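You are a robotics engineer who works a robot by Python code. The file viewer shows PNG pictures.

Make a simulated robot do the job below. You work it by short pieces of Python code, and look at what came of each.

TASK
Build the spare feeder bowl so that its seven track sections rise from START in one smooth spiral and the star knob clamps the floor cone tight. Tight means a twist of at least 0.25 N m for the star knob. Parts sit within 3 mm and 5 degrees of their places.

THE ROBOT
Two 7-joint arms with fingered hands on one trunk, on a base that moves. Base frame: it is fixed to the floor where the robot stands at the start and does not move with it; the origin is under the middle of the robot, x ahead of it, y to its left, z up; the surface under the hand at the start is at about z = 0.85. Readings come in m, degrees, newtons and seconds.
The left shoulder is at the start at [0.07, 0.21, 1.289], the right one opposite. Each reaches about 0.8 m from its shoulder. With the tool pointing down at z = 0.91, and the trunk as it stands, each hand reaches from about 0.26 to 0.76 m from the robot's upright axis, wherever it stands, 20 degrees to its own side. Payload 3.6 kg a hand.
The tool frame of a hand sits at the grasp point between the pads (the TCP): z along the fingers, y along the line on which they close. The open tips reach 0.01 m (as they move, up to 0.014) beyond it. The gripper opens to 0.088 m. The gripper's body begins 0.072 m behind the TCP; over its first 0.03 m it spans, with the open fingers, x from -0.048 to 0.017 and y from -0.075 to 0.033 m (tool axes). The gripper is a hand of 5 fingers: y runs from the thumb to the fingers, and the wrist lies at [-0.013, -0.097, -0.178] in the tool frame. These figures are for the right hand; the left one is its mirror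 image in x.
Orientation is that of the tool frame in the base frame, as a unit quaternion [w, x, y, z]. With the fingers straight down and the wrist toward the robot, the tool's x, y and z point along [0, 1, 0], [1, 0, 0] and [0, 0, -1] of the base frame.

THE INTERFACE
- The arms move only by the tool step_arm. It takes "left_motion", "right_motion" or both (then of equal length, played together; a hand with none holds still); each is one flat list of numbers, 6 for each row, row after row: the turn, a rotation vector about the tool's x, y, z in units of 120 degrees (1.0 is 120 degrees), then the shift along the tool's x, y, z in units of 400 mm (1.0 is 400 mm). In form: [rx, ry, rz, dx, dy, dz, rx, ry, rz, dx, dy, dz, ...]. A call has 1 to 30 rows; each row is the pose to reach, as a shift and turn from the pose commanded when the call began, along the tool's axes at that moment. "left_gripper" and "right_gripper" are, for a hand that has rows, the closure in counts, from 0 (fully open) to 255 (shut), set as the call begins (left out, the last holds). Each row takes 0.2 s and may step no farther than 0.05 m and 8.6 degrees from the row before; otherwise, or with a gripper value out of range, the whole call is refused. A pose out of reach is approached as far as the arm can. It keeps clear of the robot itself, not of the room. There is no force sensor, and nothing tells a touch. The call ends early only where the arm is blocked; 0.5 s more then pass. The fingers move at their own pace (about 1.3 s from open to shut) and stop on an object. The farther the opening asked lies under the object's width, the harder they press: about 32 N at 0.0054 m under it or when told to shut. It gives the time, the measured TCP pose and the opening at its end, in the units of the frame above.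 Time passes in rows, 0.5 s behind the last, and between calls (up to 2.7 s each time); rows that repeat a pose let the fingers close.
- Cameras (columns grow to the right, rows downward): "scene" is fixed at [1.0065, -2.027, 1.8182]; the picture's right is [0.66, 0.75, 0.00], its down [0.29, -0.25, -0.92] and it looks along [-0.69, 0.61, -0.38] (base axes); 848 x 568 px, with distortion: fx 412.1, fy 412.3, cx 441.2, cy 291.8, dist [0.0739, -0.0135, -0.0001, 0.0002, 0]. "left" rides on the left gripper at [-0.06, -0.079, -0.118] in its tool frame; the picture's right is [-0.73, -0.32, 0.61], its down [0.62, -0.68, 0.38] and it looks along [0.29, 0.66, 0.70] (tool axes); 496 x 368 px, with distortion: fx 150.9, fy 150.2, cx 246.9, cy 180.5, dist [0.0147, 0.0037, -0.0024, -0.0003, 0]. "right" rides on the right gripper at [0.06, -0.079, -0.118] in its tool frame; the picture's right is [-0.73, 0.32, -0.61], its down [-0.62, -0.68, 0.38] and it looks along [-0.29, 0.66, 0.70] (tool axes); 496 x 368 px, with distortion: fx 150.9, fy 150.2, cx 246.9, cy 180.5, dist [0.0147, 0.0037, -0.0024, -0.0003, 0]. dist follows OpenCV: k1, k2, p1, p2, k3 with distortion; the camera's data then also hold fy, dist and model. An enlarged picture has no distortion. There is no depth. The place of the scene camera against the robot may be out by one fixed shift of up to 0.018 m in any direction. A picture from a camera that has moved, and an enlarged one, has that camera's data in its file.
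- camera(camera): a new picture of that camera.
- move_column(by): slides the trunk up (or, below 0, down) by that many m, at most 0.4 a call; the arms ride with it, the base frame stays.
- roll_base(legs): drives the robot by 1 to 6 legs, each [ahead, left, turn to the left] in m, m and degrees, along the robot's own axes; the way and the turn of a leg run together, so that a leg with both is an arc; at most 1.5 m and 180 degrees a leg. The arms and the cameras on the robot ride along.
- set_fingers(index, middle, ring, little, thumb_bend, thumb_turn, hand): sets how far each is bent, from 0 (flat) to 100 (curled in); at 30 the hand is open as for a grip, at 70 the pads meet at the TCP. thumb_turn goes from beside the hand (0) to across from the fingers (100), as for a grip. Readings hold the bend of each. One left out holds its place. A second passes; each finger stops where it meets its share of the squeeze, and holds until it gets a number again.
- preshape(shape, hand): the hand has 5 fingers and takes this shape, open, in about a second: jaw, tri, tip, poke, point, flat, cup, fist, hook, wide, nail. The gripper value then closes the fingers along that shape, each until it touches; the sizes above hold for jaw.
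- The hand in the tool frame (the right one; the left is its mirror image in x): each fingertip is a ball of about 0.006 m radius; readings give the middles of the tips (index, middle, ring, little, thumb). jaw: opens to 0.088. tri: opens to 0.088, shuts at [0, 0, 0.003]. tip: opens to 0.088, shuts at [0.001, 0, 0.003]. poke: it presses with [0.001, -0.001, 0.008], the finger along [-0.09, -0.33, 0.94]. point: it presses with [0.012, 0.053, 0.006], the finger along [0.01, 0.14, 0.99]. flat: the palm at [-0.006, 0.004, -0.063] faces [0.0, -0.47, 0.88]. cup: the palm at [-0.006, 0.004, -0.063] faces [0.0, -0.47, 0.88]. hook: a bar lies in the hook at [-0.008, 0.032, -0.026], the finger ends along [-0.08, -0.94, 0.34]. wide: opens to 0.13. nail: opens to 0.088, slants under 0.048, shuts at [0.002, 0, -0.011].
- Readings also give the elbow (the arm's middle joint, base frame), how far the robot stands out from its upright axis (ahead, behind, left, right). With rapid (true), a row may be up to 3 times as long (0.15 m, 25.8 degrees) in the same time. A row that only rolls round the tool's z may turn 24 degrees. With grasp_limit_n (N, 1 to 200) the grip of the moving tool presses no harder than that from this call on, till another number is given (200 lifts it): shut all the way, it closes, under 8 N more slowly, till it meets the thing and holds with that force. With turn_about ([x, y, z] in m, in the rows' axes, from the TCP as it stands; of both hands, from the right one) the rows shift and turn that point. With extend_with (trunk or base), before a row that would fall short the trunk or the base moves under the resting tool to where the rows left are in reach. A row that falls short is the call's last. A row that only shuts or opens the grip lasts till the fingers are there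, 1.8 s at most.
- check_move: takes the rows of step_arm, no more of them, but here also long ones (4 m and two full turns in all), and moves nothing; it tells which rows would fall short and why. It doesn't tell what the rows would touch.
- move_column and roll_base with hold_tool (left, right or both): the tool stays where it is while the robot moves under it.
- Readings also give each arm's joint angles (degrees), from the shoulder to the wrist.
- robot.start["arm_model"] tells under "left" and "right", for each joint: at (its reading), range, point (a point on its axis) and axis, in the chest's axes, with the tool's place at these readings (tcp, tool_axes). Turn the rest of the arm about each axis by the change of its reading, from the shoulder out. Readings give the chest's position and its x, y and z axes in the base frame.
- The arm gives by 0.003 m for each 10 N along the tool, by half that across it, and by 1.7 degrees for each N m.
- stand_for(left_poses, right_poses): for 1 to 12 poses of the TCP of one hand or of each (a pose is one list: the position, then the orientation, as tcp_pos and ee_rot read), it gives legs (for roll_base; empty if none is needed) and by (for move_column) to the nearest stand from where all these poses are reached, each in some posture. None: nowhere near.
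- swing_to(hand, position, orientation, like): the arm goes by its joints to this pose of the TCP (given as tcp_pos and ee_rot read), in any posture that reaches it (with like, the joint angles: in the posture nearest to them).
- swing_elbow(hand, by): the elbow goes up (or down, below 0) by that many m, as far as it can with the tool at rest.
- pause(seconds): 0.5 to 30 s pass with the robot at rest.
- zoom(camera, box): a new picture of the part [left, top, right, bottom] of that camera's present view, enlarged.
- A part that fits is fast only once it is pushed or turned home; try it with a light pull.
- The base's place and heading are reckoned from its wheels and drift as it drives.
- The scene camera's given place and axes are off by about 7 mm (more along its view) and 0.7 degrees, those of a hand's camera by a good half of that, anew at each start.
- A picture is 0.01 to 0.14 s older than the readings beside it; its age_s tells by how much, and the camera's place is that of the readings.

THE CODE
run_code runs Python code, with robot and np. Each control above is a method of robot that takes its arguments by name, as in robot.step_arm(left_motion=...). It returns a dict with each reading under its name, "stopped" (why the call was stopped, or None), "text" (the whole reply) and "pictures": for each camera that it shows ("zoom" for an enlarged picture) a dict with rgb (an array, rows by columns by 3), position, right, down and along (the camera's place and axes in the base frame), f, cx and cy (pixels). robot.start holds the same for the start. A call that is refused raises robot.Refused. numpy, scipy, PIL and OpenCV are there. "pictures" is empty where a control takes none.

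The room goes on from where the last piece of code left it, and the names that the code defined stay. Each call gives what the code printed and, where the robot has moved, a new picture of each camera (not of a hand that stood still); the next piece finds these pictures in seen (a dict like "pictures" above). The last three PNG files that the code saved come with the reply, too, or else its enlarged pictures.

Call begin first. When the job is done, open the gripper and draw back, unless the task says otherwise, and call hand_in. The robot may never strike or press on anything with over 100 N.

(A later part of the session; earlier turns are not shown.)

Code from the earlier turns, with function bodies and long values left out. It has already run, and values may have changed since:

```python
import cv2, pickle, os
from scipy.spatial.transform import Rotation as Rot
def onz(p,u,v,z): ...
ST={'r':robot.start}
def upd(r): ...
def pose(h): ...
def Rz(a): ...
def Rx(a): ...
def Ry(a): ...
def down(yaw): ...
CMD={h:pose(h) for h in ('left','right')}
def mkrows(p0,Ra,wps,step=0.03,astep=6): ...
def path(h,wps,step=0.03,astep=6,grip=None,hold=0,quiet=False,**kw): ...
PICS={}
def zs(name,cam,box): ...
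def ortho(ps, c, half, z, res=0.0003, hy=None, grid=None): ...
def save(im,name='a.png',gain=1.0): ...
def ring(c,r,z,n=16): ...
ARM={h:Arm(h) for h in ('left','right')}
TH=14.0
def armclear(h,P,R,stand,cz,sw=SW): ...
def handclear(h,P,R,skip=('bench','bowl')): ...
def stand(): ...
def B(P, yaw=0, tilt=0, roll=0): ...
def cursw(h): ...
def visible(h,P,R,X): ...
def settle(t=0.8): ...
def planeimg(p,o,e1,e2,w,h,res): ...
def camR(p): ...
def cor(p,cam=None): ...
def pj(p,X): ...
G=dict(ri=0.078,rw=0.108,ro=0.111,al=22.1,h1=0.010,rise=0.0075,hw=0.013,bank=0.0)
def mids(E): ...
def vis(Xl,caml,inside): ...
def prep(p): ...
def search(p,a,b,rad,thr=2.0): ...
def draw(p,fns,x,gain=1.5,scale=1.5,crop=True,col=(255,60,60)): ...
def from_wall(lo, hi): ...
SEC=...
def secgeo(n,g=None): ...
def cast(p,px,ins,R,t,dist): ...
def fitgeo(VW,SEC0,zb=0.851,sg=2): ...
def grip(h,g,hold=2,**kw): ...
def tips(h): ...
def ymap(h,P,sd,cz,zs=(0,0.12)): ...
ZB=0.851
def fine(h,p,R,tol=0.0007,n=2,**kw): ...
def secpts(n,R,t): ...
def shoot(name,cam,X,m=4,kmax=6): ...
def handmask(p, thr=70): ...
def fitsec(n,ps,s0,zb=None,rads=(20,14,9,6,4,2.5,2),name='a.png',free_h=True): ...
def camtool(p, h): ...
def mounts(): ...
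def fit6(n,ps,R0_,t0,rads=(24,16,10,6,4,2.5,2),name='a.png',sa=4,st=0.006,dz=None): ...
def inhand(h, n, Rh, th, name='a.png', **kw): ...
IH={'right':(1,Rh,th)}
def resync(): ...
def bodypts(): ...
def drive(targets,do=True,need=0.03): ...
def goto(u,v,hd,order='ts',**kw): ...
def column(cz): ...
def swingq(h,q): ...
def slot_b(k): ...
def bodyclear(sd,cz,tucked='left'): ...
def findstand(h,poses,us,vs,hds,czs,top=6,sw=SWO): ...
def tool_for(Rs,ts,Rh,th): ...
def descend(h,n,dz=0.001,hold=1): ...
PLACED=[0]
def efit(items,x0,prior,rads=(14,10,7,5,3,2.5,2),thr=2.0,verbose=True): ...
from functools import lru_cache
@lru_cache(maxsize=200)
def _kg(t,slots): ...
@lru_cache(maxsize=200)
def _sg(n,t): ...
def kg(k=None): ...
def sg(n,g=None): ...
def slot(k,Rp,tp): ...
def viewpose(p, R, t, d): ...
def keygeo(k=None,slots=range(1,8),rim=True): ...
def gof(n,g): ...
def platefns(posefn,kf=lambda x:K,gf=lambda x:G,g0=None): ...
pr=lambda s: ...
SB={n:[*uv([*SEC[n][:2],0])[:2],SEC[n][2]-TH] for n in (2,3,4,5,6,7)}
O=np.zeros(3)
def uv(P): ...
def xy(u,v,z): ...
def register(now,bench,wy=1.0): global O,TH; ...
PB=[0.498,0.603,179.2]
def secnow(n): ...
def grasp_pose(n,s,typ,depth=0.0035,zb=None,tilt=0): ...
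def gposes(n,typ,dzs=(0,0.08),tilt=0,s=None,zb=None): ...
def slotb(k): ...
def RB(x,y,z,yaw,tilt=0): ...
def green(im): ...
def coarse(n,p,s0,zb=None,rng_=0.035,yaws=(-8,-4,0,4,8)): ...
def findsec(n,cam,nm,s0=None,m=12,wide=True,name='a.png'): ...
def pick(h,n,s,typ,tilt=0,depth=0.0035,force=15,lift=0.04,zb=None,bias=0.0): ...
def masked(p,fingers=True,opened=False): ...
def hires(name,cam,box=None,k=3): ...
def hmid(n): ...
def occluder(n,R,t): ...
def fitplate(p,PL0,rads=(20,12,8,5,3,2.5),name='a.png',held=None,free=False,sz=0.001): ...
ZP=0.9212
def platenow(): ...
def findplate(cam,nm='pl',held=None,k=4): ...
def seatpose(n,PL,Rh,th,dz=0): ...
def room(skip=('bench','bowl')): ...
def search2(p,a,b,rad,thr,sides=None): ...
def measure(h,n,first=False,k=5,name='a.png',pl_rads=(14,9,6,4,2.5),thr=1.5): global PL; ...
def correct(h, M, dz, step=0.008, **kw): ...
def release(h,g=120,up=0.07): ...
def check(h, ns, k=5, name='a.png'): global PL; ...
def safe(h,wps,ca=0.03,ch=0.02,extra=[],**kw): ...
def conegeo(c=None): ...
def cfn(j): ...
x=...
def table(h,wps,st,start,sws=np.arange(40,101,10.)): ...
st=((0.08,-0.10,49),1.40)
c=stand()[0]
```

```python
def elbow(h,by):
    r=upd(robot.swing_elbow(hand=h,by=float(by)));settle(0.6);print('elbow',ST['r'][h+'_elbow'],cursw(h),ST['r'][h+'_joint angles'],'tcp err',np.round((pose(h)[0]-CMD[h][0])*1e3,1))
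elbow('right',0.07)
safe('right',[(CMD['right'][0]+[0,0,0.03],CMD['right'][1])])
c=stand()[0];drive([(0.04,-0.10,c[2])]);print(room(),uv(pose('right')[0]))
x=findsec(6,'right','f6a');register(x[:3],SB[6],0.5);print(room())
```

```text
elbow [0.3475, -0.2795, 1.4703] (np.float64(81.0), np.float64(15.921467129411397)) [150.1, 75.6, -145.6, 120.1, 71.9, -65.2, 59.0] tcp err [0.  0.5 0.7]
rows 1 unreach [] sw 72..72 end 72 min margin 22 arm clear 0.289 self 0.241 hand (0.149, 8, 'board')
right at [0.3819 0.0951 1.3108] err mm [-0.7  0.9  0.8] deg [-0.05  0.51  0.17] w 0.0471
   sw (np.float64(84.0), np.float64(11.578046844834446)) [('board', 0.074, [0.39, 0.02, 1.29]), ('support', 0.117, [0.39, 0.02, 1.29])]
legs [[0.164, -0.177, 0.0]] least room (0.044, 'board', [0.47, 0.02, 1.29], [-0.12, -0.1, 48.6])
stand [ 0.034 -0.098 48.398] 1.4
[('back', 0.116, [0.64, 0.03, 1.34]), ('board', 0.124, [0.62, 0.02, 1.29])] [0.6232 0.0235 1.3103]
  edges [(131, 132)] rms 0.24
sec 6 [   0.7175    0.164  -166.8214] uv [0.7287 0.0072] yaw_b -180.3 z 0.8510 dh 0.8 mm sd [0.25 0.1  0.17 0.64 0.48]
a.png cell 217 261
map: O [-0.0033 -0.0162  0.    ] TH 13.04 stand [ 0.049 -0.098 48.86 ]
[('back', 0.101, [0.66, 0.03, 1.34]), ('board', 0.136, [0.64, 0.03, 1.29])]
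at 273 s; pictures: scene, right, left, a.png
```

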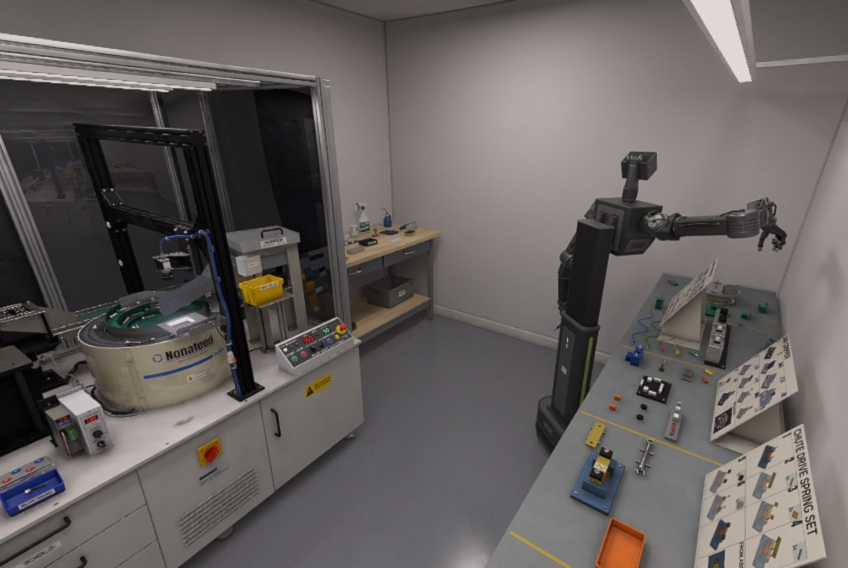

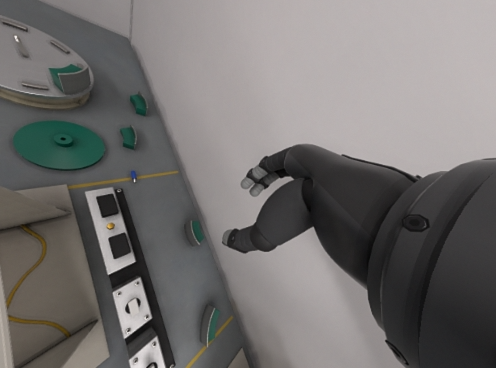

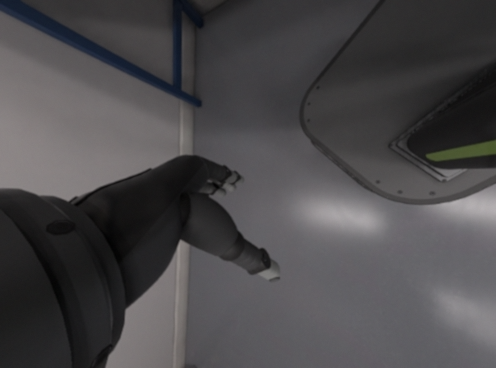

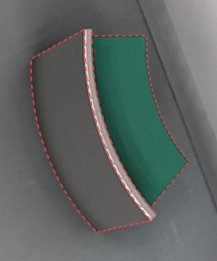

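```python
u0=lambda P: Rz(-14)@P
p=PICS['u3'];print('skirting foot',[u0(onz(p,*q,0.0)) for q in [(207,58),(297,330),(409,660)]]);print('skirting top',[u0(onz(p,*q,0.08)) for q in [(196,130),(272,335),(385,690)]])
p=PICS['u2'];print('skirting foot',[u0(onz(p,*q,0.0)) for q in [(428,8),(310,262)]])
p=cor(hires('wl','right',[100,0,260,368],3))
im=ortho(p,xy(0.76,0.45,0),0.2,ZB,0.001,hy=0.62)
def mark(im,c,half,hy,res,P,col): cv2.circle(im,(int((c[1]+hy-P[1])/res),int((c[0]+half-P[0])/res)),1,col,-1)
for v in np.arange(-0.2,1.0,0.02):
    mark(im,xy(0.76,0.45,0),0.2,0.62,0.001,xy(0.79,v,0),(255,255,0));mark(im,xy(0.76,0.45,0),0.2,0.62,0.001,xy(0.81,v,0),(255,0,0))
save(im,'a.png',1.3);save(p,'b.png',1.3)
```

```text
skirting foot [array([ 0.7811, -1.8577,  0.    ]), array([ 0.8119, -0.3195,  0.    ]), array([0.8217, 0.8855, 0.    ])]
skirting top [array([ 0.9174, -1.4595,  0.08  ]), array([ 0.8409, -0.312 ,  0.08  ]), array([0.8525, 0.9022, 0.08  ])]
skirting foot [array([0.8003, 0.0327, 0.    ]), array([0.7959, 0.8592, 0.    ])]
at 273 s; pictures: a.png, b.png
```

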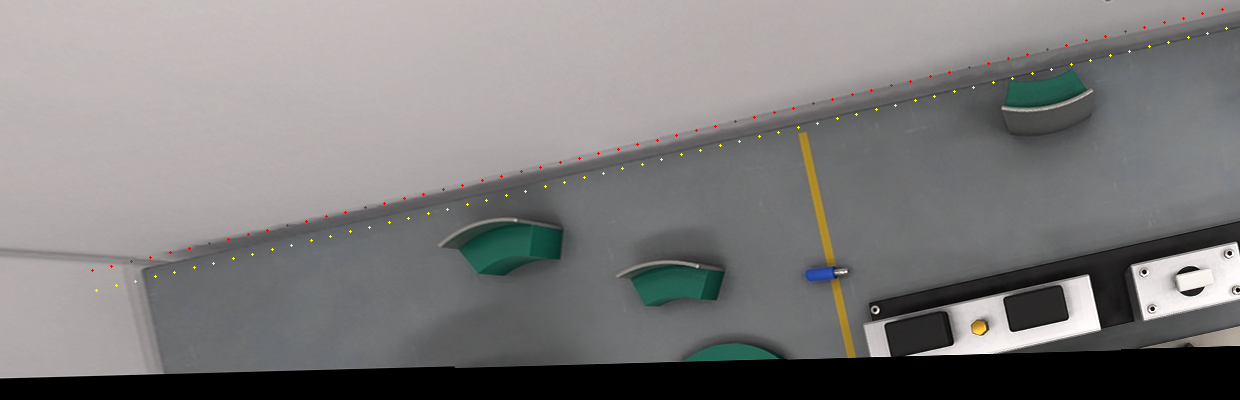

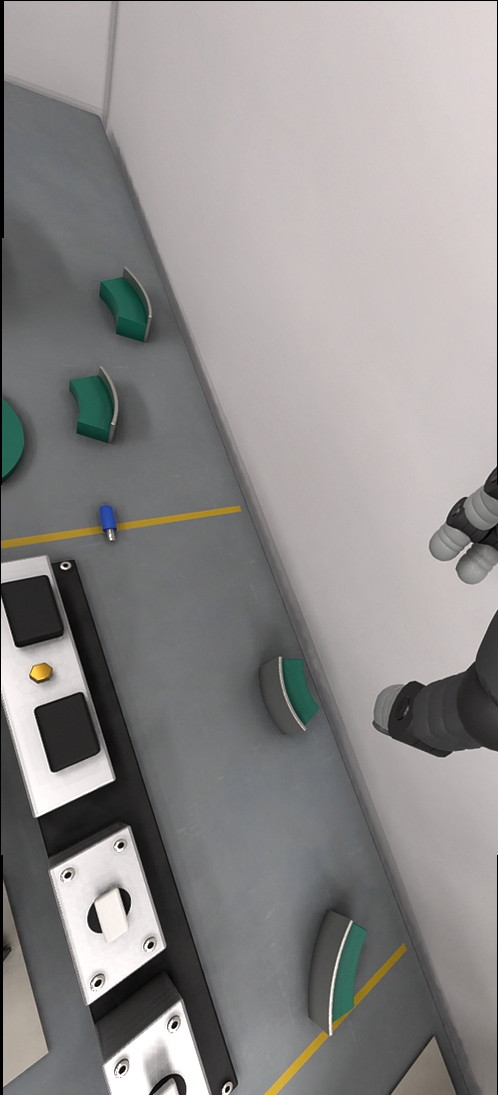

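```python
c=stand()[0];drive([(0.078,c[1],c[2])])
safe('right',[B([0.68,0.013,1.20],35,0)],ca=0.05)
safe('right',[B([0.70,0.013,1.08],28,0)],ca=0.05)
x=findsec(6,'right','f6b');register(x[:3],SB[6],0.0);print(room(),ST['r']['right_joint angles'])
```

```text
legs [[0.019, -0.022, 0.0]] least room (0.064, 'bench', [0.12, -0.18, 0.83], [0.08, -0.1, 48.86])
stand [ 0.078 -0.099 48.96 ] 1.4
rows 4 unreach [] sw 75..75 end 75 min margin 21 arm clear 0.152 self 0.249 hand (0.06, 8, 'back')
right at [0.6566 0.1489 1.1997] err mm [ 0.4 -1.  -0.3] deg [ 0.08  0.21 -0.13] w 0.0471
   sw (np.float64(84.0), np.float64(20.198281960287304)) [('back', 0.058, [0.7, 0.01, 1.23]), ('board', 0.143, [0.58, 0.01, 1.32])]
rows 5 unreach [] sw 84..84 end 84 min margin 21 arm clear 0.106 self 0.264 hand (0.041, 8, 'back')
right at [0.6746 0.1545 1.0794] err mm [-1.1  0.1 -0.6] deg [-0.21  0.09  0.44] w 0.0471
   sw (np.float64(69.0), np.float64(17.435471556071633)) [('back', 0.041, [0.72, 0.01, 1.11]), ('valve', 0.094, [0.7, 0.01, 1.06])]
  edges [(131, 132)] rms 0.22
sec 6 [   0.7172    0.1648 -167.0017] uv [0.7427 0.0137] yaw_b -180.0 z 0.8509 dh 0.5 mm sd [0.17 0.07 0.1  0.5  0.31]
a.png cell 336 385
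map: O [-0.0036 -0.0153  0.    ] TH 13.04 stand [ 0.077 -0.099 48.96 ]
[('back', 0.04, [0.72, 0.01, 1.11]), ('valve', 0.095, [0.7, 0.01, 1.06])] [98.8, 74.6, -127.4, 109.7, 39.6, -48.4, 81.8]
at 280 s; pictures: scene, right, left, a.png
```

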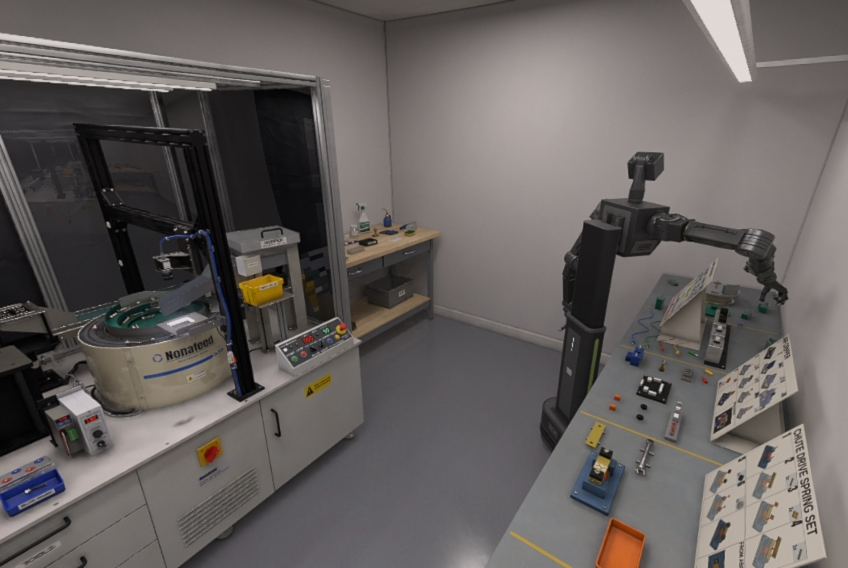

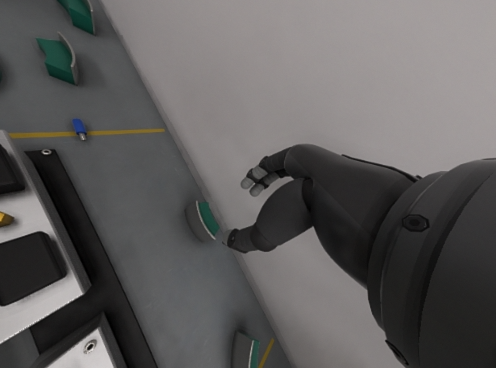

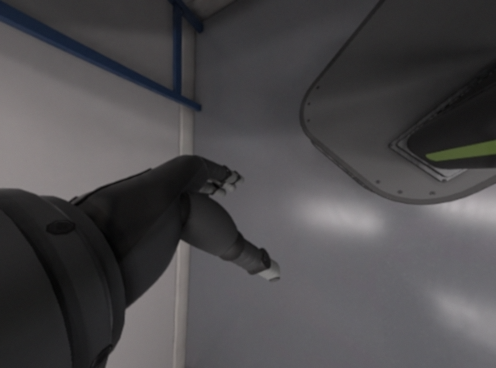

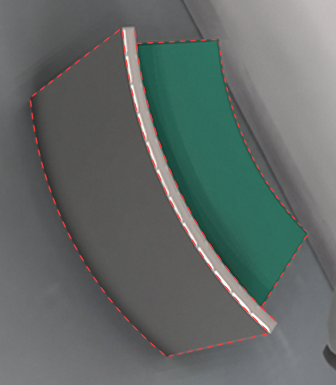

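```python
SEC[6]=list(x[:3]);gp,gR=grasp_pose(6,SEC[6],'TO',tilt=-4,depth=0.004)
safe('right',[B([0.72,0.013,1.00],8,-2)],ca=0.04,ch=0.02,grip=124)
safe('right',[(gp+[0,0,0.04]+(xy(-0.002,0,0)-O),gR)],ca=0.04,ch=0.008,step=0.015)
x=findsec(6,'right','f6c',s0=SEC[6],wide=False);print(ST['r']['stands out'],ST['r']['right_grip_width'])
z=zs('side','scene',[690,200,830,330]);save(z,'b.png',1.4)
```

```text
rows 3 unreach [] sw 69..69 end 69 min margin 24 arm clear 0.086 self 0.270 hand (0.03, 8, 'back')
right at [0.6942 0.1605 1.0005] err mm [-0.7  0.7  0.5] deg [-0.02 -0.15  0.31] w 0.0454
   sw (np.float64(63.0), np.float64(23.689190841506445)) [('back', 0.022, [0.74, 0.01, 1.03]), ('valve', 0.081, [0.72, 0.01, 0.98])]
rows 3 unreach [] sw 63..63 end 63 min margin 26 arm clear 0.072 self 0.263 hand (0.014, 7, 'back')
right at [0.7173 0.1642 0.9362] err mm [ 1.2 -0.3  0.6] deg [0.18 0.1  0.17] w 0.0454
   sw (np.float64(59.99999999999999), np.float64(27.747695071436127)) [('back', -0.001, [0.76, 0.0, 0.97]), ('board', 0.074, [0.6, -0.12, 1.23])]
  edges [(106, 131)] rms 0.22
sec 6 [   0.7182    0.1655 -166.9363] uv [0.744  0.0133] yaw_b -180.0 z 0.8499 dh 0.4 mm sd [0.11 0.05 0.07 0.33 0.23]
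a.png cell 676 534
[0.564, 0.267, 0.362, 0.513] 0.0454
at 284 s; pictures: scene, right, a.png, b.png
```

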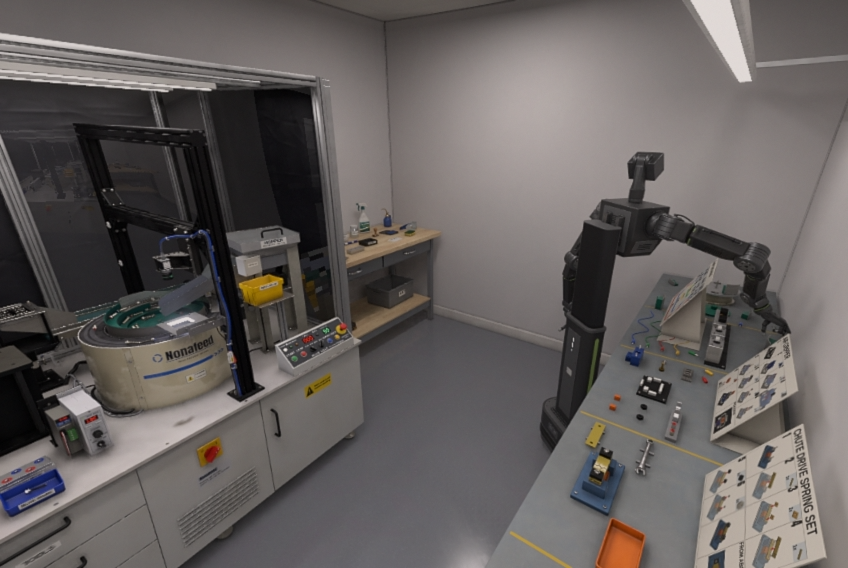

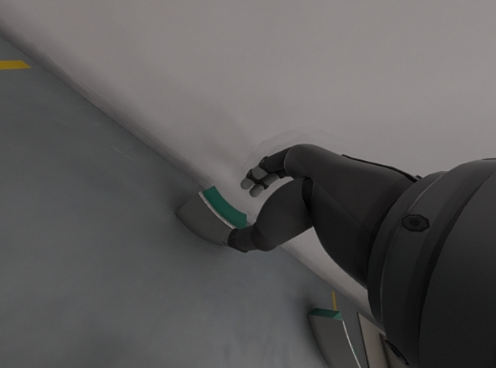

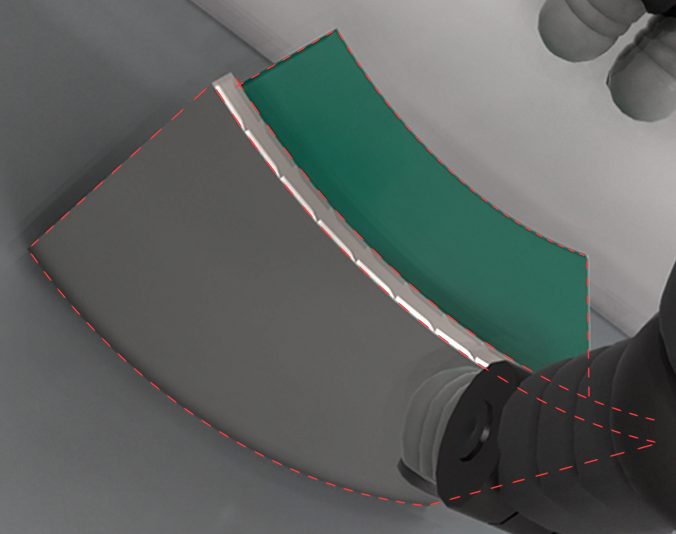

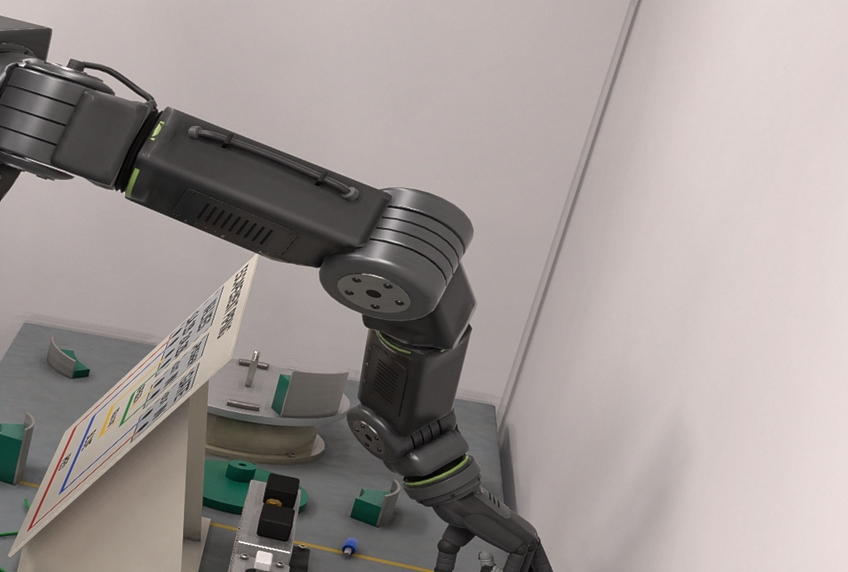

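```python
SEC[6]=list(x[:3]);Rh,th=pick('right',6,SEC[6],'TO',tilt=-4,depth=0.004,bias=-0.001,lift=0.04);print(room())
```

```text
right at [0.719  0.165  0.8957] uv [0.7447 0.0126 0.8957] err mm [ 0.9 -0.4  0.2] deg [-0.27 -0.27  0.09] sw (np.float64(54.0), np.float64(24.651295765636263)) w 0.0454
closed 0.0268 [  8.3  18.6   3.5  -7.8  18.6   2.   -1.1 -21.5   2.4]
right at [0.7168 0.1644 0.9359] err mm [-1.2 -0.8  0.9] deg [-0.05 -0.24  0.36] w 0.0264
  edges [(51, 127)] rms 0.29
fit6 t [0.7167 0.1648 0.886 ] d mm [-1.9  0.4 -5.4] rot [ 0.39  5.05 -0.15] sd [0.17 0.23 0.19 0.28 0.13 0.25]
a.png cell 793 622
in hand t mm [ 0.9 -5.1 49.7] turn vs guess (tool xyz) [4.83 1.51 0.24] section tilt deg 4.70
[('back', -0.002, [0.76, 0.0, 0.97]), ('board', 0.075, [0.6, -0.11, 1.24])]
at 292 s; pictures: scene, right, a.png
```

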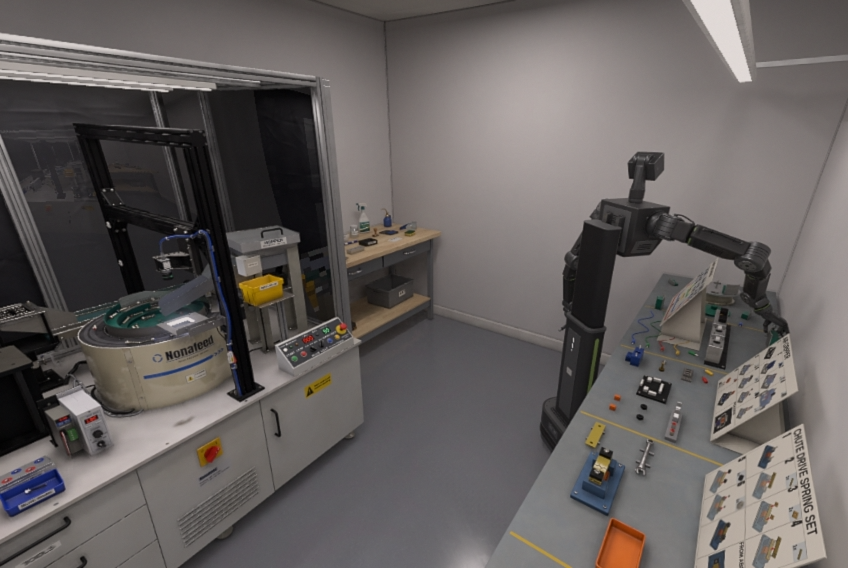

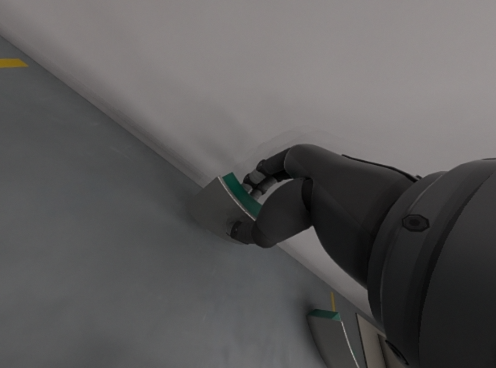

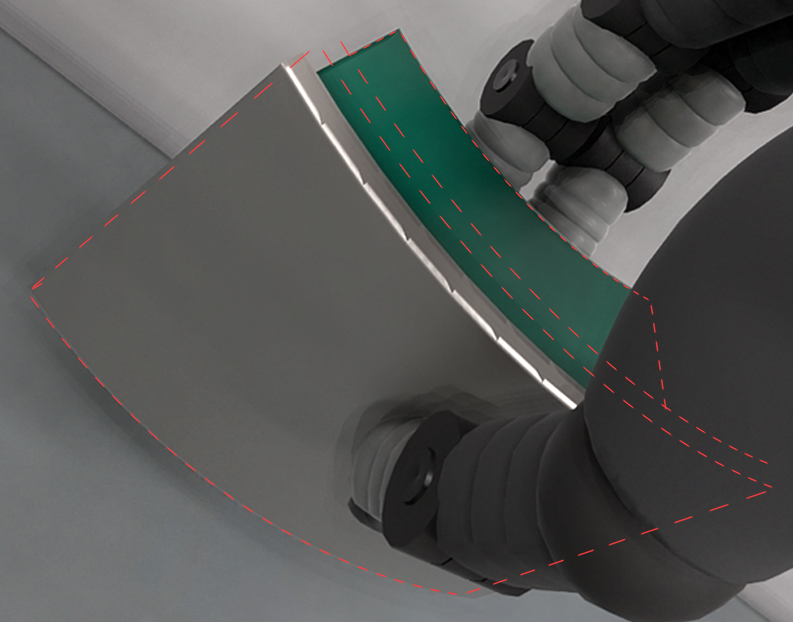

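```python
def quality(p,fn,x):
    E,ins,R,t=fn(x);A,Bb,lab=mids(E);cl=R.T@(p['position']-t);v=vis((A+Bb)/2,cl,ins);A,Bb=A[v],Bb[v];dist=np.linalg.norm((A+Bb)/2-cl,axis=1)
    sides=lambda px: cast(p,px,ins,R,t,dist);a,b=pj(p,A@R.T+t),pj(p,Bb@R.T+t);q,n,ok,wt=search2(p,a,b,3,1.5,sides)
    return float((ok*wt*np.exp(-0.5*(((q-(a+b)/2)*n).sum(1)/0.8)**2)).sum())
def fitheld(q,n,R0_,t0,Rt,starts=((0,0,0),(0,-0.003,0),(0,0.003,0),(0,-0.005,0.001),(0.003,-0.002,0),(-0.003,-0.002,0))):
    fn=lambda x:(*sg(n),cv2.Rodrigues(x[3:6])[0]@R0_,t0+x[:3]);best=None
    for s in starts:
        x0=np.r_[Rt@np.array(s),0,0,0]
        x,sd=efit([(q,fn)],x0,lambda x:np.r_[(x[:3]-x0[:3])/0.0005,x[3:]/np.radians(0.3)],rads=(20,14),thr=1.5,verbose=False)
        x,sd=efit([(q,fn)],x,lambda x:np.r_[x[:3]/0.005,x[3:]/np.radians(3)],rads=(12,9,6,4,2.5,2),thr=1.5,verbose=False);ql=quality(q,fn,x)
        if best is None or ql>best[0]+0.5: best=(ql,x,sd)
    print('  quality %.0f'%best[0]);return fn,best[1],best[2]
def inhand(h,n,Rh,th,name='a.png',**kw):
    settle(0.6);P,R=pose(h);p=shoot('ih',h,secpts(n,R@Rh,P+R@th),m=8);q=masked(p,False);P,R=camtool(PICS['ih'],h)
    fn,x,sd=fitheld(q,n,R@Rh,P+R@th,R,**kw);_,_,Rs,ts=fn(x);Rh2,th2=R.T@Rs,R.T@(ts-P);save(draw(q,fn,x,1.5,1.0),name)
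    print('in hand t mm',np.round(th2*1e3,1),'shift',np.round((th2-th)*1e3,1),'turn (tool xyz)',np.round(np.degrees(Rot.from_matrix(Rh2@Rh.T).as_rotvec()),2),'section tilt %.2f'%np.degrees(np.arccos(Rs[2,2])))
    return Rh2,th2
Rh,th=gR.T@Rz(SEC[6][2]),gR.T@(np.array([*SEC[6][:2],ZB])-gp)
Rh,th=inhand('right',6,Rh,th);IH['right']=(6,Rh,th)
```

```text
quality 48
in hand t mm [ 1.5 -6.  45.5] shift [ 1.  -3.2  0.9] turn (tool xyz) [-0.71  0.09  0.84] section tilt 1.02
at 292 s; pictures: scene, a.png
```

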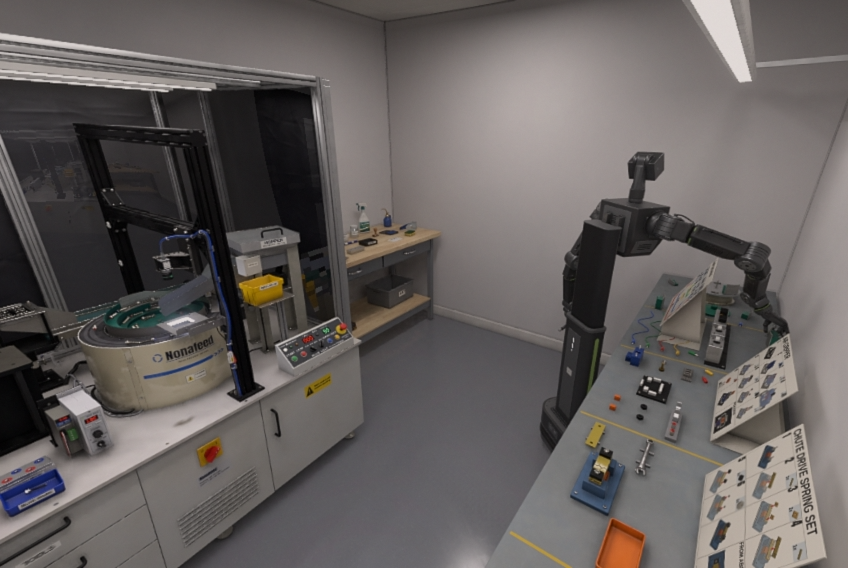

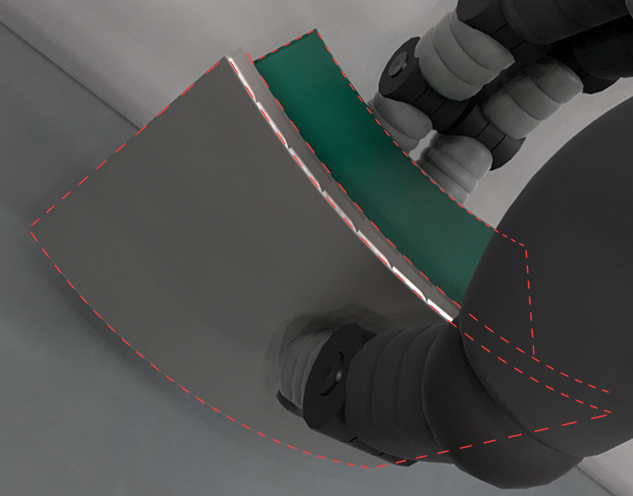

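```python
safe('right',[B([0.72,0.013,1.00],8,-2),B([0.70,0.013,1.08],28,0)],ca=0.04,ch=0.008,step=0.02)
safe('right',[B([0.68,0.013,1.20],35,0),B([0.665,0.02,1.31],35,0)],ca=0.04)
P6=[seatpose(6,[*PB[:2],ZP,PB[2]],Rh,th,dz) for dz in (0,0.06,0.12)]
for sd in [(0.045,0.44,48),(-0.05,0.48,48),(-0.1,0.5,40),(-0.2,0.52,48),(-0.15,0.53,55),(-0.05,0.53,55)]:
    print(sd,'body',round(bodyclear(sd,1.40),3))
    for P,R in P6[::2]:
        s=armclear('right',P,R,sd,1.40,np.radians(np.arange(40,100,10.)))
        print('   z %.2f'%P[2],None if s is None else ' '.join('%d:%d/%.0f'%(a,b,c*1e3) for a,b,c in zip(np.round(s['sw']),s['m'],s['c'])),handclear('right',P,R))
```

```text
rows 6 unreach [] sw 57..72 end 72 min margin 21 arm clear 0.085 self 0.269 hand (0.018, 8, 'back')
right at [0.6748 0.1552 1.081 ] err mm [-0.6 -0.1  1. ] deg [ 0.01 -0.26  0.29] w 0.0267
   sw (np.float64(72.0), np.float64(25.92416836243339)) [('back', 0.039, [0.72, 0.01, 1.11]), ('valve', 0.097, [0.7, 0.01, 1.06])]
rows 9 unreach [] sw 72..81 end 72 min margin 20 arm clear 0.125 self 0.241 hand (0.044, 8, 'back')
right at [0.6411 0.1547 1.3092] err mm [ 1.4  0.5 -0.8] deg [-0.15 -0.07  0.38] w 0.0256
   sw (np.float64(96.00000000000001), np.float64(1.7945915183743324)) [('back', 0.072, [0.69, 0.02, 1.34]), ('board', 0.161, [0.67, 0.02, 1.29])]
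(0.045, 0.44, 48) body 0.099
   z 0.97 40:-12/50 50:4/35 60:29/16 70:29/-4 80:29/-24 90:29/-43 (0.101, 0, 'board')
   z 1.09 40:13/108 50:13/102 60:13/91 70:13/78 80:7/61 90:13/44 (0.111, 0, 'board')
(-0.05, 0.48, 48) body 0.123
   z 0.97 40:-10/43 50:13/28 60:47/13 70:47/0 80:47/-6 90:44/-7 (0.101, 0, 'board')
   z 1.09 40:32/106 50:32/99 60:32/89 70:32/77 80:6/64 90:24/51 (0.111, 0, 'board')
(-0.1, 0.5, 40) body 0.105
   z 0.97 40:0/46 50:16/36 60:36/26 70:51/18 80:45/15 90:39/14 (0.101, 0, 'board')
   z 1.09 40:14/105 50:11/98 60:3/90 70:24/81 80:40/69 90:33/59 (0.111, 0, 'board')
(-0.2, 0.52, 48) body 0.083
   z 0.97 40:20/71 50:34/67 60:32/64 70:31/62 80:28/61 90:25/60 (0.101, 0, 'board')
   z 1.09 40:6/106 50:1/103 60:11/98 70:30/92 80:26/88 90:22/84 (0.111, 0, 'board')
(-0.15, 0.53, 55) body 0.075
   z 0.97 40:19/61 50:44/55 60:42/50 70:39/47 80:35/45 90:30/45 (0.101, 0, 'board')
   z 1.09 40:41/107 50:43/103 60:40/97 70:31/90 80:15/84 90:14/77 (0.111, 0, 'board')
(-0.05, 0.53, 55) body 0.075
   z 0.97 40:42/47 50:-3/36 60:0/25 70:7/18 80:13/16 90:19/18 (0.101, 0, 'board')
   z 1.09 40:31/107 50:31/102 60:31/93 70:31/84 80:24/72 90:19/62 (0.111, 0, 'board')
at 297 s; pictures: scene, right
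```

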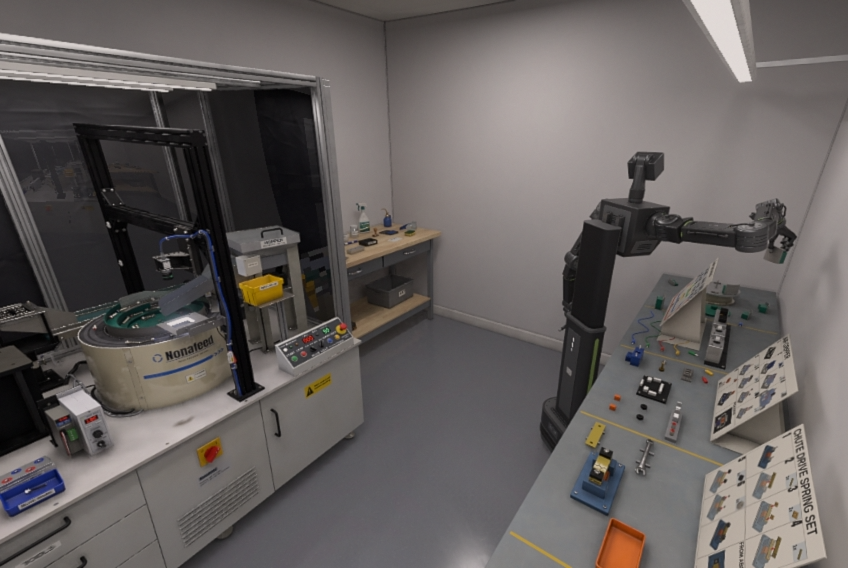

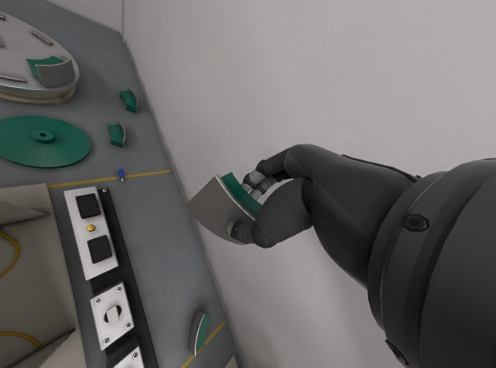

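```python
elbow('right',0.06)
c=stand()[0];drive([(-0.2,c[1],c[2]),(-0.2,0.49,c[2])]);print(room(),uv(pose('right')[0]),ST['r']['right_grip_width'])
safe('right',[B([0.42,0.56,1.20],55,0),B([0.47,0.53,1.14],80,-2)],ca=0.06)
def heldnow(h):
    n,Rh,th=IH[h];P,R=pose(h);return (n,R@Rh,P+R@th)
x=findplate('right',held=heldnow('right'));PL=x[:4]
```

```text
elbow [0.5982, -0.2195, 1.4736] (np.float64(84.0), np.float64(12.04242227466466)) [155.9, 75.5, -146.1, 119.3, 76.1, -68.5, 55.5] tcp err [ 0.7 -0.1 -0.1]
legs [[-0.183, 0.21, 0.0], [0.445, 0.388, 0.0]] least room (0.043, 'board', [0.47, 0.02, 1.29], [-0.12, -0.1, 48.96])
stand [-0.205  0.498 48.36 ] 1.399
[('left', 0.177, [-0.43, 0.74, 0.65]), ('board', 0.284, [0.26, 0.26, 1.47])] [0.3832 0.6158 1.3091] 0.0256
rows 9 unreach [] sw 78..78 end 78 min margin 22 arm clear 0.138 self 0.255 hand (0.154, 0, 'board')
right at [0.3328 0.6052 1.1395] err mm [-1.9 -1.8 -0.5] deg [ 0.29 -0.04 -0.06] w 0.0255
   sw (np.float64(75.0), np.float64(18.549498039739944)) [('board', 0.132, [0.42, 0.38, 1.33]), ('left', 0.179, [-0.43, 0.74, 0.65])]
  edges [(43, 62), (159, 168), (127, 130)] rms 0.35
plate [  0.3517   0.6803   0.922  192.0383] tilt [-0.05  0.07] sd [0.05 0.06 0.15 0.05 0.08 0.08]
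map: O [ 0.0002 -0.0183  0.    ] TH 12.84 stand [-0.21   0.501 48.562]
at 309 s; pictures: scene, right, left, a.png
```

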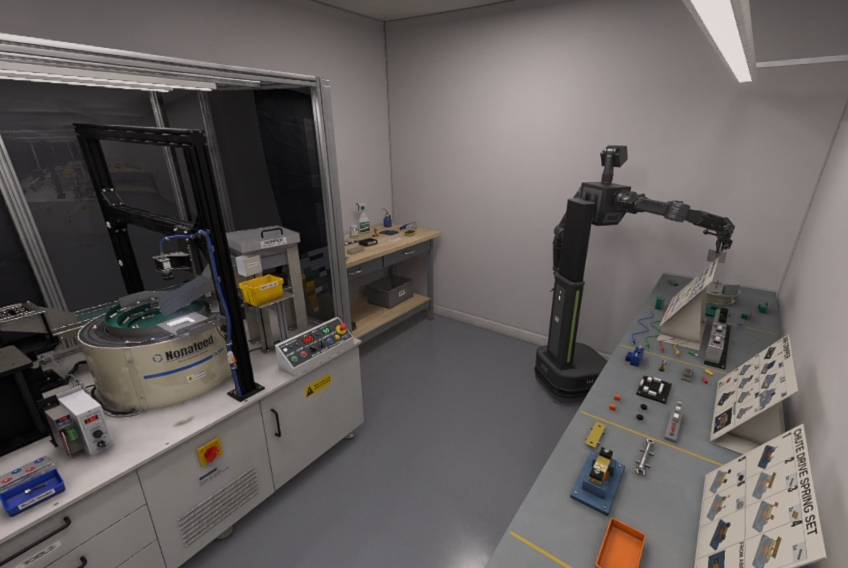

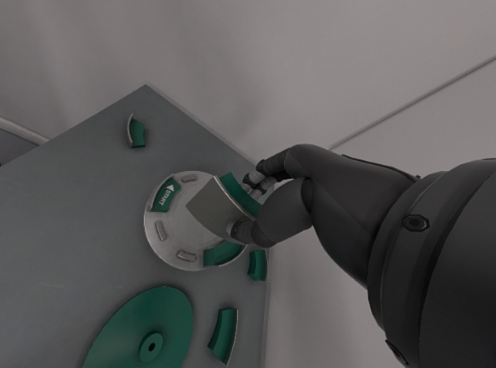

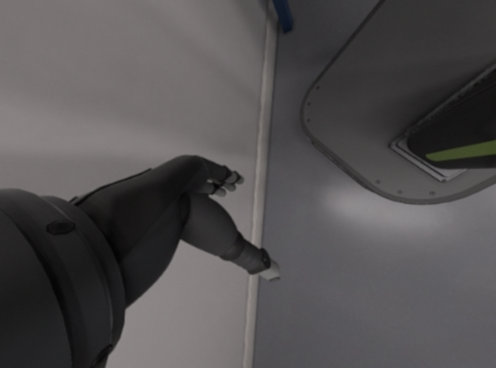

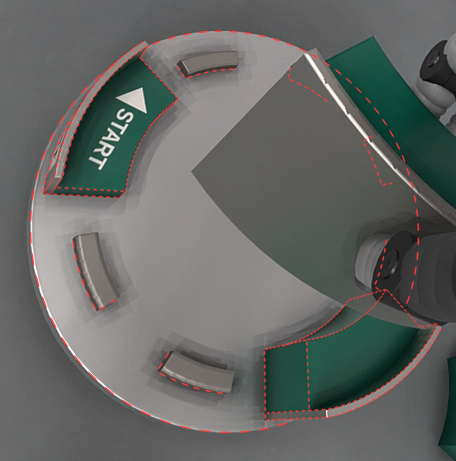

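```python
OFF={0:np.zeros(3),5:np.array([0.0008,0.0002,-0.1])}
@lru_cache(maxsize=100)
def _sgx(n,lo,hi):
    E,ins=secgeo(n,gof(n,G));return {k:v for k,v in E.items() if not((lo and k.endswith('lo')) or (hi and k.endswith('hi')))},ins
def secat(n,Rp,tp,o):
    R,t=slot(n,Rp,tp);return R@Rz(o[2]),t+R@[o[0],o[1],o[3] if len(o)>3 else 0]
def occluder(n,R,t):
    ins=sg(n,gof(n,G))[1]
    def occ(X,cam):
        d=cam-X;L_=np.linalg.norm(d,axis=1);d=d/L_[:,None];s0=((t-X)*d).sum(1);s=np.maximum(s0[:,None]+np.arange(-0.06,0.10,0.001)[None],0.003)
        return ins((X[:,None]+d[:,None]*s[...,None]-t)@R,-0.0008).any(1)
    return occ
EXTRA_OCC=[]
def fitplate(p,PL0,rads=(20,12,8,5,3,2.5),name='a.png',held=None,sz=0.001,so=0.0003,heldocc=None,opened=None):
    q=masked(p,True,(held is None and heldocc is None) if opened is None else opened);Rp0,tp0=Rz(PL0[3]),np.array(PL0[:3])
    oc={n:occluder(n,*secat(n,Rp0,tp0,OFF[n])) for n in PLACED};ex=([occluder(*held)] if held else [])+([heldocc] if heldocc else [])+EXTRA_OCC
    def un(l): return (lambda X,c: np.any([o(X,c) for o in l],0)) if l else (lambda X,c: np.zeros(len(X),bool))
    pf=lambda x:(Rx(x[4])@Ry(x[5])@Rz(x[3]),x[:3]);ns=[n for n in PLACED if n];f=[lambda x:(*kg(),*pf(x))];its=[(dict(q,occ=un(ex)),f[0])]
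    for n in PLACED:
        lo=n>0 and (n-1) in PLACED or (n==0 and 7 in PLACED);hi=(n+1) in PLACED
        fn=(lambda n,lo,hi,k:lambda x:(*_sgx(n,lo,hi),*secat(n,*pf(x),x[k:k+3] if n else OFF[0])))(n,lo,hi,6+3*ns.index(n) if n else 0)
        f.append(fn);its.append((dict(q,occ=un(ex+[oc[m] for m in PLACED if m!=n])),fn))
    x0=np.r_[PL0,0,0,*[OFF[n] for n in ns]];sv=np.tile([so,so,so*1000],len(ns))
    x,sd=efit(its,x0,lambda x:np.r_[(x[2]-ZP)/sz,x[4:6]/0.15,(x[6:]-x0[6:])/sv],rads=rads)
    print('plate',x[:4],'tilt',np.round(x[4:6],2),'sd',np.round(sd[:6]*[1e3,1e3,1e3,1,1,1],2),{n:np.round(x[6+3*i:9+3*i]*[1e3,1e3,1],1).tolist() for i,n in enumerate(ns)})
    fitplate.last=(its,x,{n:x[6+3*i:9+3*i] for i,n in enumerate(ns)},sd)
    if name: save(drawits(p,its,x),name)
    return x,pf(x)
def drawits(p,its,x,im=None,col=(255,255,0),gain=1.35):
    im=np.clip(p['rgb']*gain,0,255).astype(np.uint8) if im is None else im
    for q,fn in its:
        E,ins,R,t=fn(x);A,Bb,lab=mids(E);m=(A+Bb)/2;v=vis(m,R.T@(p['position']-t),ins)
        if 'occ' in q: v&=~q['occ'](m@R.T+t,p['position'])
        mi=pj(p,m@R.T+t).round().astype(int);H,W=im.shape[:2];v&=(mi[:,0]>=0)&(mi[:,0]<W)&(mi[:,1]>=0)&(mi[:,1]<H);mi=np.clip(mi,0,[W-1,H-1])
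        if 'mask' in q: v&=q['mask'][mi[:,1],mi[:,0]]>0
        a=pj(p,(0.75*A+0.25*Bb)@R.T+t);b=pj(p,(0.25*A+0.75*Bb)@R.T+t)
        for a_,b_ in zip(a[v],b[v]): cv2.line(im,tuple((a_*16).astype(int).tolist()),tuple((b_*16).astype(int).tolist()),col,1,cv2.LINE_AA,4)
    return im
def measure(h,n,first=False,k=5,name='a.png',pl_rads=(14,9,6,4,2.5),thr=1.5):
    global PL
    settle(0.7);_,Rh,th=IH[h];P,R=pose(h)
    X=np.r_[ring(PL,0.118,ZP,36),ring(PL,0.11,ZP+0.028,36)];X=np.r_[secpts(n,R@Rh,P+R@th),X[visible(h,P,R,X)]]
    p=shoot('m',h,X,m=5,kmax=k);P,R=camtool(PICS['m'],h);R0_,t0=R@Rh,P+R@th;q=masked(p,False)
    oc=[occluder(m,*secat(m,Rz(PL[3]),PL[:3],OFF[m])) for m in PLACED];q['occ']=lambda X,c: np.any([o(X,c) for o in oc],0)
    if first: fn,x,sd=fitheld(q,n,R0_,t0,R,starts=((0,0,0),(0,-0.002,0),(0,0.002,0)))
    else:
        fn=lambda x:(*sg(n),cv2.Rodrigues(x[3:6])[0]@R0_,t0+x[:3]);x,sd=efit([(q,fn)],np.zeros(6),lambda x:np.r_[x[:3]/0.003,x[3:]/np.radians(2)],rads=(9,6,4,2.5,2),thr=thr)
    _,_,Rs,ts=fn(x);print('piece moved in hand mm',np.round(R.T@x[:3]*1e3,1),'deg',np.round(np.degrees(R.T@x[3:]),2),'sd',np.round(np.r_[sd[:3]*1e3,np.degrees(sd[3:])],2))
    xp,(Rp,tp)=fitplate(p,PL,rads=pl_rads,name=None,held=(n,Rs,ts));PL=xp[:4].copy()
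    IH[h]=(n,R.T@Rs,R.T@(ts-P));Rk,tk=slot(n,Rp,tp);e=Rk.T@(ts-tk);ea=np.degrees(Rot.from_matrix(Rk.T@Rs).as_rotvec())
    print('>>> OFF its place: radial %.2f along %.2f up %.2f mm'%tuple(e*1e3),'turn',np.round(ea,2))
    save(drawits(p,[(q,fn)],x,drawits(p,*fitplate.last[:2]),(255,60,60)),name or 'a.png')
    return dict(Rs=Rs,ts=ts,Rk=Rk,tk=tk,e=e,ea=ea,P=P,R=R)
def correct(h,M,dz,step=0.008,rad=0.0,along=0.0,**kw):
    D=M['Rk']@M['Rs'].T;tgt=M['tk']+M['Rk']@[rad,along,dz];Pn=tgt+D@(M['P']-M['ts']);p0,Ra=CMD[h]
    return path(h,[(p0+(Pn-M['P']),D@Ra)],step=step,astep=3,quiet=True,hold=1,**kw)
def seatpose(n,PL,Rh,th,dz=0,rad=0,along=0):
    Rs,ts=slot(n,Rz(PL[3]),np.array(PL[:3]));return tool_for(Rs,ts+Rs@[rad,along,dz],Rh,th)
safe('right',[seatpose(6,PL,Rh,th,0.13,0,-0.005),seatpose(6,PL,Rh,th,0.075,0,-0.005)],ca=0.04,extra=[seatpose(6,PL,Rh,th,0)],step=0.02)
M=measure('right',6,first=True)
```

```text
rows 7 unreach [] sw 75..75 end 75 min margin 29 arm clear 0.061 self 0.276 hand (0.094, 0, 'board')
right at [0.3659 0.589  1.0447] err mm [-1.2 -1.5  2. ] deg [-0.21  0.21 -0.04] w 0.0255
   sw (np.float64(59.99999999999999), np.float64(31.718426404038297)) [('board', 0.068, [0.46, 0.38, 1.25]), ('support', 0.134, [0.46, 0.38, 1.25])]
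  quality 53
piece moved in hand mm [-1.5  0.7  0.8] deg [-0.96 -2.91  0.48] sd [0.16 0.15 0.18 0.07 0.19 0.17]
  edges [(53, 93), (155, 167), (39, 64)] rms 0.32
plate [  0.3495   0.6794   0.9208 192.2192] tilt [-0.04  0.03] sd [0.06 0.14 0.19 0.05 0.06 0.07] {5: [0.6, 0.2, -0.3]}
>>> OFF its place: radial 1.62 along -5.04 up 77.63 mm turn [ 2.87  0.81 -0.82]
at 311 s; pictures: scene, right, a.png
```

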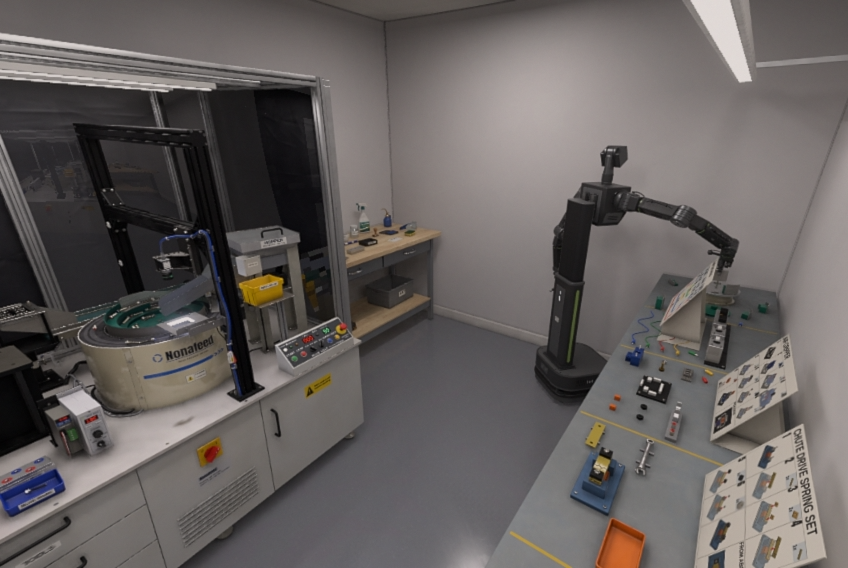

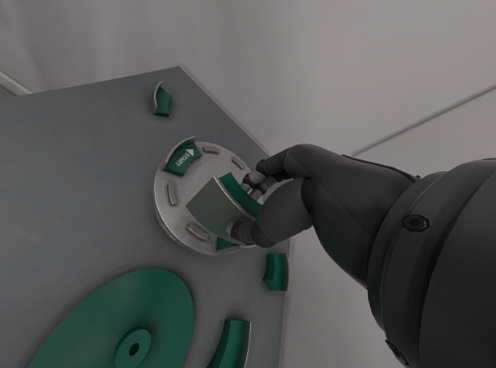

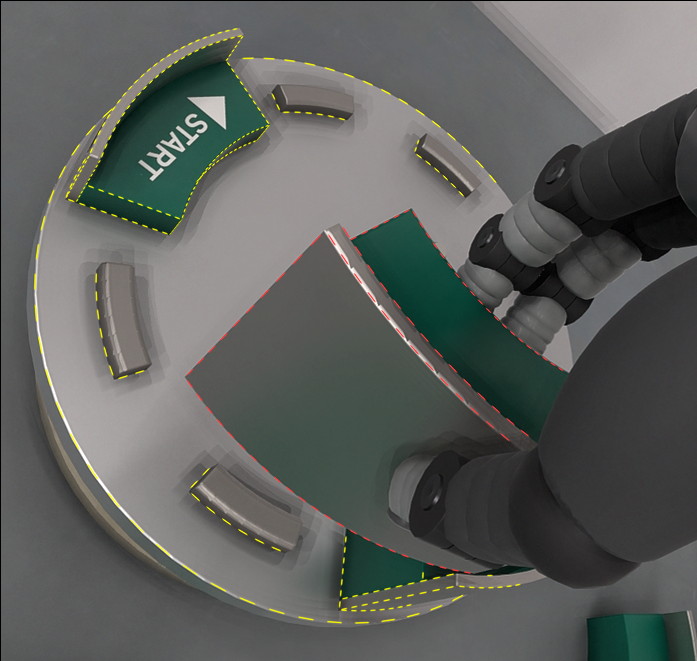

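```python
correct('right',M,0.07,along=-0.004);M=measure('right',6)
correct('right',M,0.012,along=-0.003);M=measure('right',6,k=6);print(room())
```

```text
edges [(85, 129)] rms 0.27
piece moved in hand mm [-0.2  0.   0.1] deg [-0.02 -0.25  0.02] sd [0.16 0.14 0.18 0.07 0.18 0.16]
  edges [(56, 97), (154, 168), (38, 69)] rms 0.32
plate [  0.35     0.6809   0.9203 192.2494] tilt [0.03 0.08] sd [0.06 0.12 0.17 0.05 0.06 0.07] {5: [0.5, 0.1, -0.3]}
>>> OFF its place: radial -0.70 along -3.22 up 68.80 mm turn [ 0.34  0.16 -0.2 ]
  edges [(81, 129)] rms 0.32
piece moved in hand mm [ 0.1 -1.  -0.9] deg [0.78 0.68 0.21] sd [0.16 0.18 0.2  0.06 0.18 0.17]
  edges [(44, 94), (144, 166), (9, 106)] rms 0.31
plate [  0.3499   0.6797   0.92   192.2863] tilt [0.04 0.11] sd [0.06 0.12 0.14 0.05 0.05 0.07] {5: [0.7, 0.2, -0.1]}
>>> OFF its place: radial 1.42 along -2.61 up 11.79 mm turn [-0.53 -0.6   0.01]
[('board', 0.063, [0.42, 0.38, 1.21]), ('support', 0.11, [0.42, 0.38, 1.21])]
at 316 s; pictures: scene, right, a.png
```

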